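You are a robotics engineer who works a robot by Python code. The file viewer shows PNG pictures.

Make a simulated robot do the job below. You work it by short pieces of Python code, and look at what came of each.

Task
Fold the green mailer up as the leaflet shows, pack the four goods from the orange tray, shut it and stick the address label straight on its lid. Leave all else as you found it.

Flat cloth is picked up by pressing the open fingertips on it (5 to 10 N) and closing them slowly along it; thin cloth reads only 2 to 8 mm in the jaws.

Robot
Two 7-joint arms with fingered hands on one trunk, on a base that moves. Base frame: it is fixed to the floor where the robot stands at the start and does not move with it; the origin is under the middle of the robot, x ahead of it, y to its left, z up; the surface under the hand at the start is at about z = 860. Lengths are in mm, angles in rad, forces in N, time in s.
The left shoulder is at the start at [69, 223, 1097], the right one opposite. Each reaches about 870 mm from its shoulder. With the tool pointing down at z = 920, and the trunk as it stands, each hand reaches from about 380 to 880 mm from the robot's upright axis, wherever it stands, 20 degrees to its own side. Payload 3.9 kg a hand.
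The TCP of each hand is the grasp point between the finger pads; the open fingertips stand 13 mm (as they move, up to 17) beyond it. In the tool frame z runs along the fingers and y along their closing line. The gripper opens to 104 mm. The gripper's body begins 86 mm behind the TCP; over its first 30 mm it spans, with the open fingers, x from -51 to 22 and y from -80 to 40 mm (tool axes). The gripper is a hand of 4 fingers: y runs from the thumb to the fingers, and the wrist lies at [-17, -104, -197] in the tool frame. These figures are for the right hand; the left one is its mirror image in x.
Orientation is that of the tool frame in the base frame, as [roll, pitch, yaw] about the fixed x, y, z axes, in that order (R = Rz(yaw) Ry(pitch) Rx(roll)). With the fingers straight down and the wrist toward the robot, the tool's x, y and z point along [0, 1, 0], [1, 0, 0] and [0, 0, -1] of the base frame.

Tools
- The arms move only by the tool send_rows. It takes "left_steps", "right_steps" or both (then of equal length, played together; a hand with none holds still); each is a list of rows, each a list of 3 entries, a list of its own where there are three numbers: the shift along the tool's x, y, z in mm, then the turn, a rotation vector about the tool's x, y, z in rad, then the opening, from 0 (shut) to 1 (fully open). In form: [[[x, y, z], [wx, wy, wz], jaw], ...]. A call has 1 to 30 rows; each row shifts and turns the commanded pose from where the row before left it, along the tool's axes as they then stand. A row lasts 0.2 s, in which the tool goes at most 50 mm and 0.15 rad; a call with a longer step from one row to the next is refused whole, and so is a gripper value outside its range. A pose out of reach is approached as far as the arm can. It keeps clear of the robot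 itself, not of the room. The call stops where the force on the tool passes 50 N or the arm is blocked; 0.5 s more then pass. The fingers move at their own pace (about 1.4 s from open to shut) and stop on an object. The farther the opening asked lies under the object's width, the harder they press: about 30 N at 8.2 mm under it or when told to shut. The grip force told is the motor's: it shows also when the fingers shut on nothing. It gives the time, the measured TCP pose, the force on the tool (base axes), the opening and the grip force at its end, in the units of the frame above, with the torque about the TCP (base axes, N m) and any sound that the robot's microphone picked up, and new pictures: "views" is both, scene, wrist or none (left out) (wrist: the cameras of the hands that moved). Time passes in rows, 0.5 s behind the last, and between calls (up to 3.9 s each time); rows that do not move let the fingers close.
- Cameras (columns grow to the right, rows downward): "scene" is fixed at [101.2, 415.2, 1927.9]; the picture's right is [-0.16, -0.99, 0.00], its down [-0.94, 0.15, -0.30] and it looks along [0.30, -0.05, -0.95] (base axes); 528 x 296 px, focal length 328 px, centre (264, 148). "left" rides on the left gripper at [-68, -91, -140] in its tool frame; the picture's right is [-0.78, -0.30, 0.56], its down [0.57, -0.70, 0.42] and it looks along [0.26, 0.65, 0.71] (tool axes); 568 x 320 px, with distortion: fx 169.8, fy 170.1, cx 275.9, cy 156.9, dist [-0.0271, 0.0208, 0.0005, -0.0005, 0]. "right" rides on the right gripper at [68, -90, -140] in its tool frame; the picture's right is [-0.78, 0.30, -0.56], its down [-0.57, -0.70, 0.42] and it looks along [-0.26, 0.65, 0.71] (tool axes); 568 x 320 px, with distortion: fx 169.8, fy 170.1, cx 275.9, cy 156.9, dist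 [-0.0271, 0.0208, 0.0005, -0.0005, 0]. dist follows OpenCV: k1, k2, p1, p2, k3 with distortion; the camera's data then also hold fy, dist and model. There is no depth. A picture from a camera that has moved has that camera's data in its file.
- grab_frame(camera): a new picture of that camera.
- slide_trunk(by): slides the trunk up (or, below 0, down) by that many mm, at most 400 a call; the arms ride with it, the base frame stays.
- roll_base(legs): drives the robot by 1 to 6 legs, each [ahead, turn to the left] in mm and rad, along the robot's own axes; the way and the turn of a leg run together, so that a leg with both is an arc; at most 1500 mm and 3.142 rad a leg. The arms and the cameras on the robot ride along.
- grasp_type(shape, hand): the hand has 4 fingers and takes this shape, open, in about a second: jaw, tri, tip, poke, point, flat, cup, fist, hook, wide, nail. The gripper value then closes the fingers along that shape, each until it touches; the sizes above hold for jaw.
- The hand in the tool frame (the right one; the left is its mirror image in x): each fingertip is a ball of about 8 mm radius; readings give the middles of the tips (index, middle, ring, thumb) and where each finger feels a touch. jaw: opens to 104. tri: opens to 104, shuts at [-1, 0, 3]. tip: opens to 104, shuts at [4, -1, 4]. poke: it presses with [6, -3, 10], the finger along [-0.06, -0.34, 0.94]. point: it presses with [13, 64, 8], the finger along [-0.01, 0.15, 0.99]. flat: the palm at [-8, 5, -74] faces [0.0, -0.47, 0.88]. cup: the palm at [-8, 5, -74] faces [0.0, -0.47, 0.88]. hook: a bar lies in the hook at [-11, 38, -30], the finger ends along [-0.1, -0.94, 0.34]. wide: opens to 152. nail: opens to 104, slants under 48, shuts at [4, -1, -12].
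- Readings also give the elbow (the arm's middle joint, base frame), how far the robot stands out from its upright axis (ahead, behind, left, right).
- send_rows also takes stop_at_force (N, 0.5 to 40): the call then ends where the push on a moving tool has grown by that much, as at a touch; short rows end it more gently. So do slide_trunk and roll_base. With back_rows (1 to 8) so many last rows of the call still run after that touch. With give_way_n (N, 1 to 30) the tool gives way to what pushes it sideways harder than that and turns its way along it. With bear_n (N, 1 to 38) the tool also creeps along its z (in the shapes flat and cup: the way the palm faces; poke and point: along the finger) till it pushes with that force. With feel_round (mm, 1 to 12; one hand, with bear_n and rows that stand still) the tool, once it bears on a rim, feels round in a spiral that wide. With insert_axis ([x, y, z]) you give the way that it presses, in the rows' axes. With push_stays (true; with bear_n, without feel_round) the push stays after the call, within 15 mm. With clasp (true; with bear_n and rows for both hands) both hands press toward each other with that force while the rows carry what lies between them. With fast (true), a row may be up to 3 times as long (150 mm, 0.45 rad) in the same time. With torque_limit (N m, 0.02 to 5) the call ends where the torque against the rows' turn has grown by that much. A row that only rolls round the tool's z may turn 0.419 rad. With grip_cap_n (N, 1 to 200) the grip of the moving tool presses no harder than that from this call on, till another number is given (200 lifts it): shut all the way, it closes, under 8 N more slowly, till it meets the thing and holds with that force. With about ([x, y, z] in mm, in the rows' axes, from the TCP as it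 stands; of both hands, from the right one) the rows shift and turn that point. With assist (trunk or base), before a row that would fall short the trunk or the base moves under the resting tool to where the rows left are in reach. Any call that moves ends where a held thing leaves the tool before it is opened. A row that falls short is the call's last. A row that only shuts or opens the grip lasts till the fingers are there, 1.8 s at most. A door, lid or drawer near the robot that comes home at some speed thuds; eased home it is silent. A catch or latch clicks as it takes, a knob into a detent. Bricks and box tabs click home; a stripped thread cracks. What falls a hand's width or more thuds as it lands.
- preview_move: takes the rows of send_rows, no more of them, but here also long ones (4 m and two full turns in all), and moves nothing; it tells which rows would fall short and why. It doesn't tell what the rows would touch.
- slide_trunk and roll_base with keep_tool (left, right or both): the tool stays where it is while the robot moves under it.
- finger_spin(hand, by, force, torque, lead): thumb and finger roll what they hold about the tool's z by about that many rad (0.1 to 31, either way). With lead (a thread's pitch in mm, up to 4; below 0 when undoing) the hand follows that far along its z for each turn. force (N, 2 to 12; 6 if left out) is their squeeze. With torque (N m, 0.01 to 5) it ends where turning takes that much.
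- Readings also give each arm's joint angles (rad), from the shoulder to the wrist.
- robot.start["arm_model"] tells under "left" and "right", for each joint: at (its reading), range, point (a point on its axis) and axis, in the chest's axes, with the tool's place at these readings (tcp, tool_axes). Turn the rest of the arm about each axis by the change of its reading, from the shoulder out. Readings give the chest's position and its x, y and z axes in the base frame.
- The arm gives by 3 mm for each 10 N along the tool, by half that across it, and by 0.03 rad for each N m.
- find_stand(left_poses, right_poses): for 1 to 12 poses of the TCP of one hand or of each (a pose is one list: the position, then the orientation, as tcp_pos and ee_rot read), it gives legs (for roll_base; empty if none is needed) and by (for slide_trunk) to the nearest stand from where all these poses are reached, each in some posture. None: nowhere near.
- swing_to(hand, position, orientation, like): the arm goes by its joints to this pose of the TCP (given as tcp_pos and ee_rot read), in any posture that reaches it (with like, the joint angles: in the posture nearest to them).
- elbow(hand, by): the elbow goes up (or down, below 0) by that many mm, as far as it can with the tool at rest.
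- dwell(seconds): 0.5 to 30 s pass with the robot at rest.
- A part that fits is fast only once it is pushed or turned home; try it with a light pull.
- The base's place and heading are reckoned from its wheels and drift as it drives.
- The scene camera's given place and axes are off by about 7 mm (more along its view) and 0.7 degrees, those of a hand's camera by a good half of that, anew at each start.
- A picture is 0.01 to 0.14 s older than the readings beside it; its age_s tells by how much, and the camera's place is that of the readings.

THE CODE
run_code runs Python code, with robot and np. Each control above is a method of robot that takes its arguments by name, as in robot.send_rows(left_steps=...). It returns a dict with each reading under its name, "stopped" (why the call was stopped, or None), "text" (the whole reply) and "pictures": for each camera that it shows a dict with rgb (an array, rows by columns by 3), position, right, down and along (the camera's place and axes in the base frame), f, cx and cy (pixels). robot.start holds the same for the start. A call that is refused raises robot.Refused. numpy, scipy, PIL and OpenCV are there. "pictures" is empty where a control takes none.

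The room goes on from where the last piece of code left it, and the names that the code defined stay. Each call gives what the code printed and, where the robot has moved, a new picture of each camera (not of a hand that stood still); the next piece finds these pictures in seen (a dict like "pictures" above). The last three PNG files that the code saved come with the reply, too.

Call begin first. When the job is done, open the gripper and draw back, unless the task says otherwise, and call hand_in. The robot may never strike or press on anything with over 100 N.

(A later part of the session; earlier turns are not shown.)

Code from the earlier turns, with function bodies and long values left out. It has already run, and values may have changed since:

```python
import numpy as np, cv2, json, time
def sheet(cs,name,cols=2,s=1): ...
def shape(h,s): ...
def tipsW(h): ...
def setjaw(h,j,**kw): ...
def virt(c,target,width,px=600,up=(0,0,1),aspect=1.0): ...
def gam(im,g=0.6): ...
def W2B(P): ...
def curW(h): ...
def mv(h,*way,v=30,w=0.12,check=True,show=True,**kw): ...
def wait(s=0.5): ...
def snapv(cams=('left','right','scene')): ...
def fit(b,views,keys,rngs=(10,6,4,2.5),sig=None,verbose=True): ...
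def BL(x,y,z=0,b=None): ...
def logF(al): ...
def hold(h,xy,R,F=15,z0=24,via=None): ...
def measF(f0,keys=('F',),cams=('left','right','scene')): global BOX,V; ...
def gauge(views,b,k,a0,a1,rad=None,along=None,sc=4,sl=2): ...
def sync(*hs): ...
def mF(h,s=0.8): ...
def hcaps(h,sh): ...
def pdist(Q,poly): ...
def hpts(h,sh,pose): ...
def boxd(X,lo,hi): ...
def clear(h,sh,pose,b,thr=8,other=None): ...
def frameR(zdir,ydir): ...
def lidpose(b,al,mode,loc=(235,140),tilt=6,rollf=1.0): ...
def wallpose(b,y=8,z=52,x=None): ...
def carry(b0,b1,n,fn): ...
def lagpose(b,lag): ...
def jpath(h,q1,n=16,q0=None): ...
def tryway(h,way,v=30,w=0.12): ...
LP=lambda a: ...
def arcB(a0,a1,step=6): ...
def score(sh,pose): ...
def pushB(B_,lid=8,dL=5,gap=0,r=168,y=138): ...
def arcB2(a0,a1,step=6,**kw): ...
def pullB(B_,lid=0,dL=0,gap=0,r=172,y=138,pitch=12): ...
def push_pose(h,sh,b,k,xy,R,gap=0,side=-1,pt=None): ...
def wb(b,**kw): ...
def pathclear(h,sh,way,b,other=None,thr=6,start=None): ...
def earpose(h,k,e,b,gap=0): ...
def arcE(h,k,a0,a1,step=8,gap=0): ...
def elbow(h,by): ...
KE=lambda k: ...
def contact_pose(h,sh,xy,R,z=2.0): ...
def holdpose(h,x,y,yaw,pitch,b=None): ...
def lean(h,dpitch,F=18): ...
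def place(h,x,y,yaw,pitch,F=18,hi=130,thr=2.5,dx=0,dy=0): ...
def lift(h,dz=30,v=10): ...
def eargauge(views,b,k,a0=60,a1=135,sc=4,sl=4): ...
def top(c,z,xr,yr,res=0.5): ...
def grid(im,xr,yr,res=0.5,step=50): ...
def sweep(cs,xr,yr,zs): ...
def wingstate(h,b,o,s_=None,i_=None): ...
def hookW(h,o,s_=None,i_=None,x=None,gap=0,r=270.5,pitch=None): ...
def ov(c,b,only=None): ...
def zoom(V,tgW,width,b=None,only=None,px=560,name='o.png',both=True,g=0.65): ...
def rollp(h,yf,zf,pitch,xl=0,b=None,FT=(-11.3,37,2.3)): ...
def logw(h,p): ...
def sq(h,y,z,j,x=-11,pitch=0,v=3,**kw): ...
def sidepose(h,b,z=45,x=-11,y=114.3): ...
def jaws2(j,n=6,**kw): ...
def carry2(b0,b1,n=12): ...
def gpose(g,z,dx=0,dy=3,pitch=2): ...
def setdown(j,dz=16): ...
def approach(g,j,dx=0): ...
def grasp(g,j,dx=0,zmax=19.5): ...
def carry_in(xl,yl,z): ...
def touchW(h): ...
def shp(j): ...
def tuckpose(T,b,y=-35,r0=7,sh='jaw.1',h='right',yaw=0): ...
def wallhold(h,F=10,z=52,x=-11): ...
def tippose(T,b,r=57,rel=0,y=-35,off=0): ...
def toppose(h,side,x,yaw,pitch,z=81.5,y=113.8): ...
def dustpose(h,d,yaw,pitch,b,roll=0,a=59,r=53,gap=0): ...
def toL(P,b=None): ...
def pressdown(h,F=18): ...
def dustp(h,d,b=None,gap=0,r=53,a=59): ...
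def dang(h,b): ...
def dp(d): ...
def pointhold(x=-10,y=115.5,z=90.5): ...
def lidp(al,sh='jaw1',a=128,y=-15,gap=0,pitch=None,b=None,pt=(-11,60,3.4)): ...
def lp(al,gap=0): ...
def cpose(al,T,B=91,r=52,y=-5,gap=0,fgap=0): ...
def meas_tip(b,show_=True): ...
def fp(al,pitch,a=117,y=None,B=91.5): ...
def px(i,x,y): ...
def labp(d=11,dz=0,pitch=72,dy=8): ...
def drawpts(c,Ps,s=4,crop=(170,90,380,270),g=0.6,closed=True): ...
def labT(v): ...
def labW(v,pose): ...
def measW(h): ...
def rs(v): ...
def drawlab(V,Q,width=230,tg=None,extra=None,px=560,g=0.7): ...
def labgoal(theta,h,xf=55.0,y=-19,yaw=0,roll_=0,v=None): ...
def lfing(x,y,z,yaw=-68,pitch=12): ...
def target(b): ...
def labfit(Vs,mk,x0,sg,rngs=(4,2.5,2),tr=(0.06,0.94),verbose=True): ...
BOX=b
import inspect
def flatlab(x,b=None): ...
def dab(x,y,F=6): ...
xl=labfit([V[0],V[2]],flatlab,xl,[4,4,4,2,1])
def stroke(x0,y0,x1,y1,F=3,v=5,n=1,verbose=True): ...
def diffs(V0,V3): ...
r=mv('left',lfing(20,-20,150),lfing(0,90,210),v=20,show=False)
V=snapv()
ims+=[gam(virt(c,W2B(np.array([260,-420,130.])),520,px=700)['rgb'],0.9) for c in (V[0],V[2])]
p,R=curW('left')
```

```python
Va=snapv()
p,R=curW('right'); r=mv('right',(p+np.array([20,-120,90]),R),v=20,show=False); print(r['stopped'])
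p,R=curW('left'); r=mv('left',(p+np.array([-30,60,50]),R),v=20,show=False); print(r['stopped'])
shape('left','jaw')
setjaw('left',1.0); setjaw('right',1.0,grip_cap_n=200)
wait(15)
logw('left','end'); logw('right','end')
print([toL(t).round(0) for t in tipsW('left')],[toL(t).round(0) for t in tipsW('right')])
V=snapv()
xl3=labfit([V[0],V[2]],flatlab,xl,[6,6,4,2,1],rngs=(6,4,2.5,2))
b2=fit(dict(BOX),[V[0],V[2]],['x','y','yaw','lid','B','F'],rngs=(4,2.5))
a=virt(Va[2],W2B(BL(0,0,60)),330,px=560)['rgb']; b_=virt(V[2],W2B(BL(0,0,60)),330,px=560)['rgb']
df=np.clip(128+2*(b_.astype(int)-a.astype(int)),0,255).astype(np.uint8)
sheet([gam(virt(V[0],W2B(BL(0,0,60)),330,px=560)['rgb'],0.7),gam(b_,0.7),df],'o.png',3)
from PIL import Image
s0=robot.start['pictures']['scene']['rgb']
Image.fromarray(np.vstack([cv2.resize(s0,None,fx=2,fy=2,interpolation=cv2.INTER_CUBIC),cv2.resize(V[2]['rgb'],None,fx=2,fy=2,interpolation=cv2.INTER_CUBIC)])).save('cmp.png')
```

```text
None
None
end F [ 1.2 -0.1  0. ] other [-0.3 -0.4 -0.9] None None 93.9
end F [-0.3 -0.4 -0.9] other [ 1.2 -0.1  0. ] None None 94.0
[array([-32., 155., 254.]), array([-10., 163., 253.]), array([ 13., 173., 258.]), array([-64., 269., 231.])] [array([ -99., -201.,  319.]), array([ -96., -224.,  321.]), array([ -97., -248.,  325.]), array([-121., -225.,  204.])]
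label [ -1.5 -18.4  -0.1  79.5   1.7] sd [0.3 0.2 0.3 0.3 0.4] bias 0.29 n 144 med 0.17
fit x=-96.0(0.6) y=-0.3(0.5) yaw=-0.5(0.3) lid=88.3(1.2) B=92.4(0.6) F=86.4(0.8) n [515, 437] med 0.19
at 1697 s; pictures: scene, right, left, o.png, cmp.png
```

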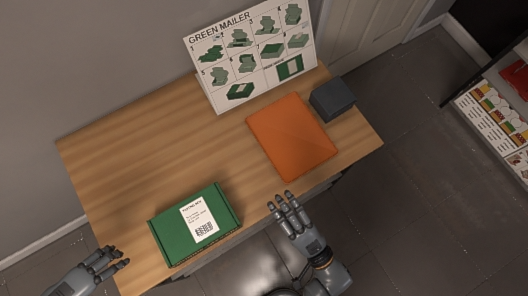

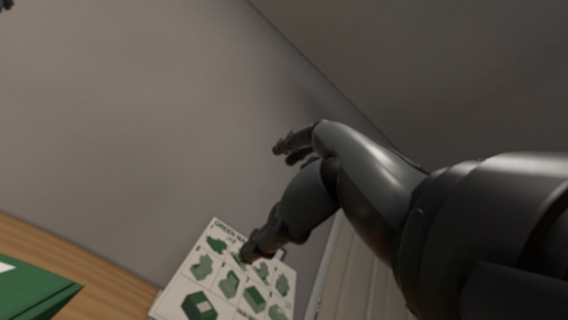

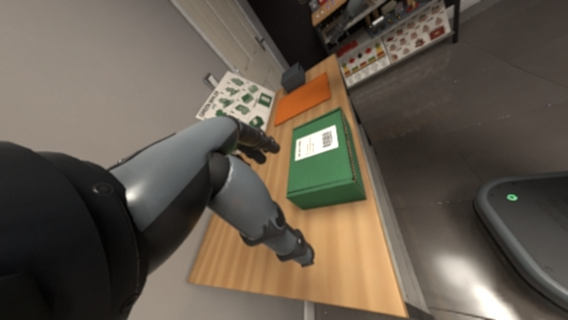

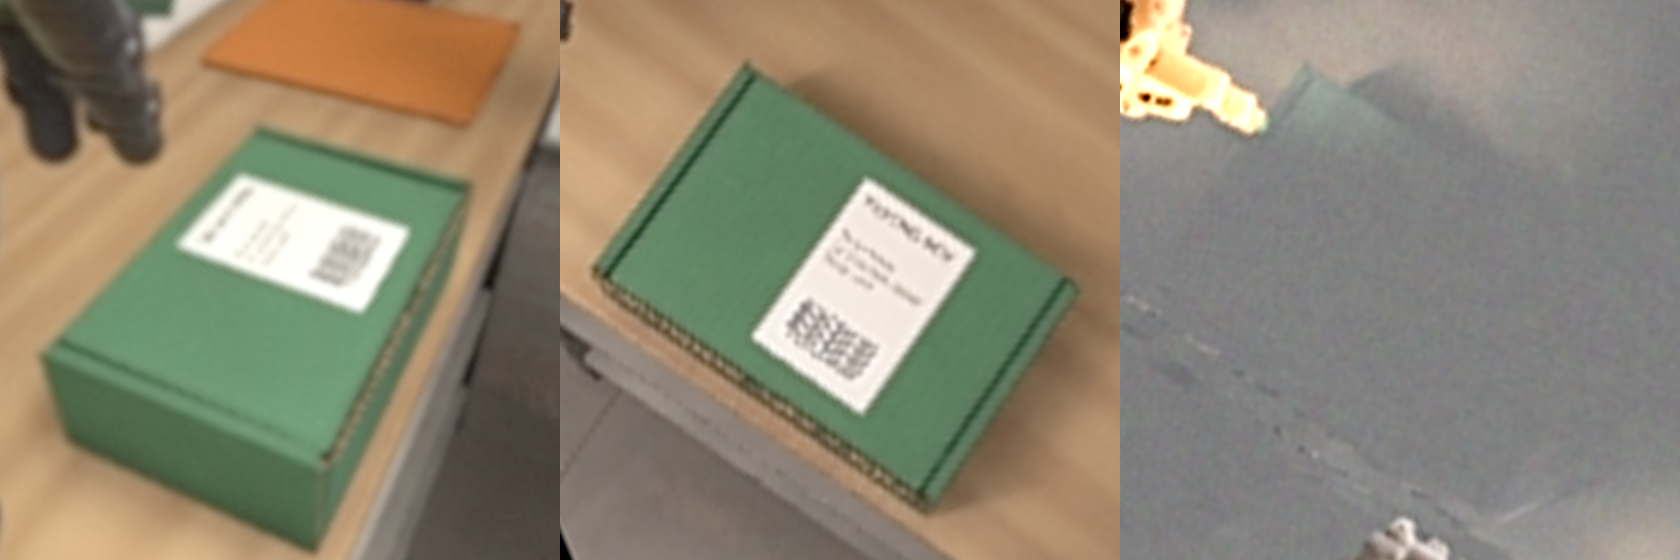

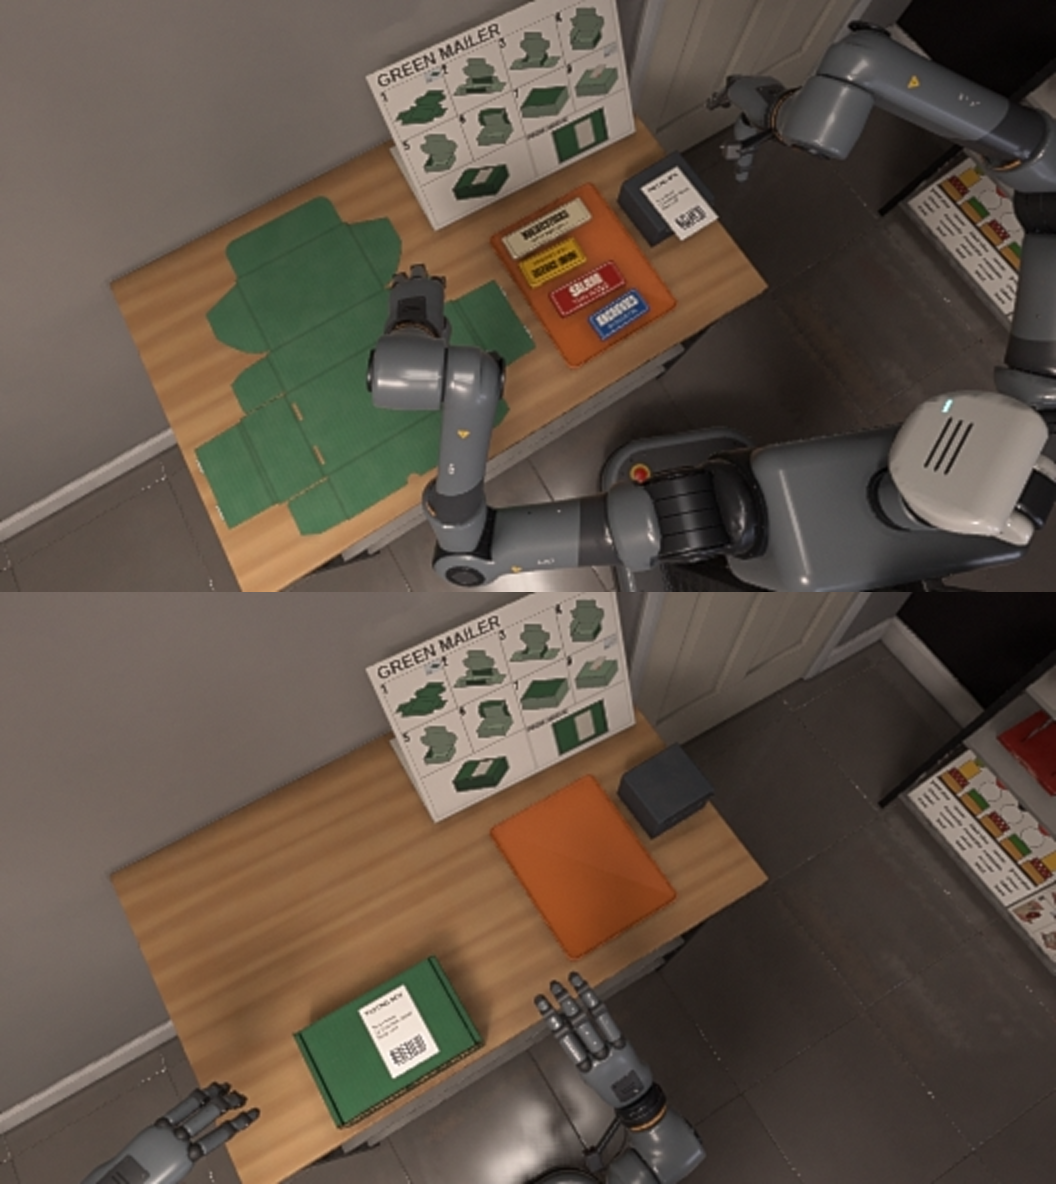

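Request:
hand_in()

```text
Handed in.
```

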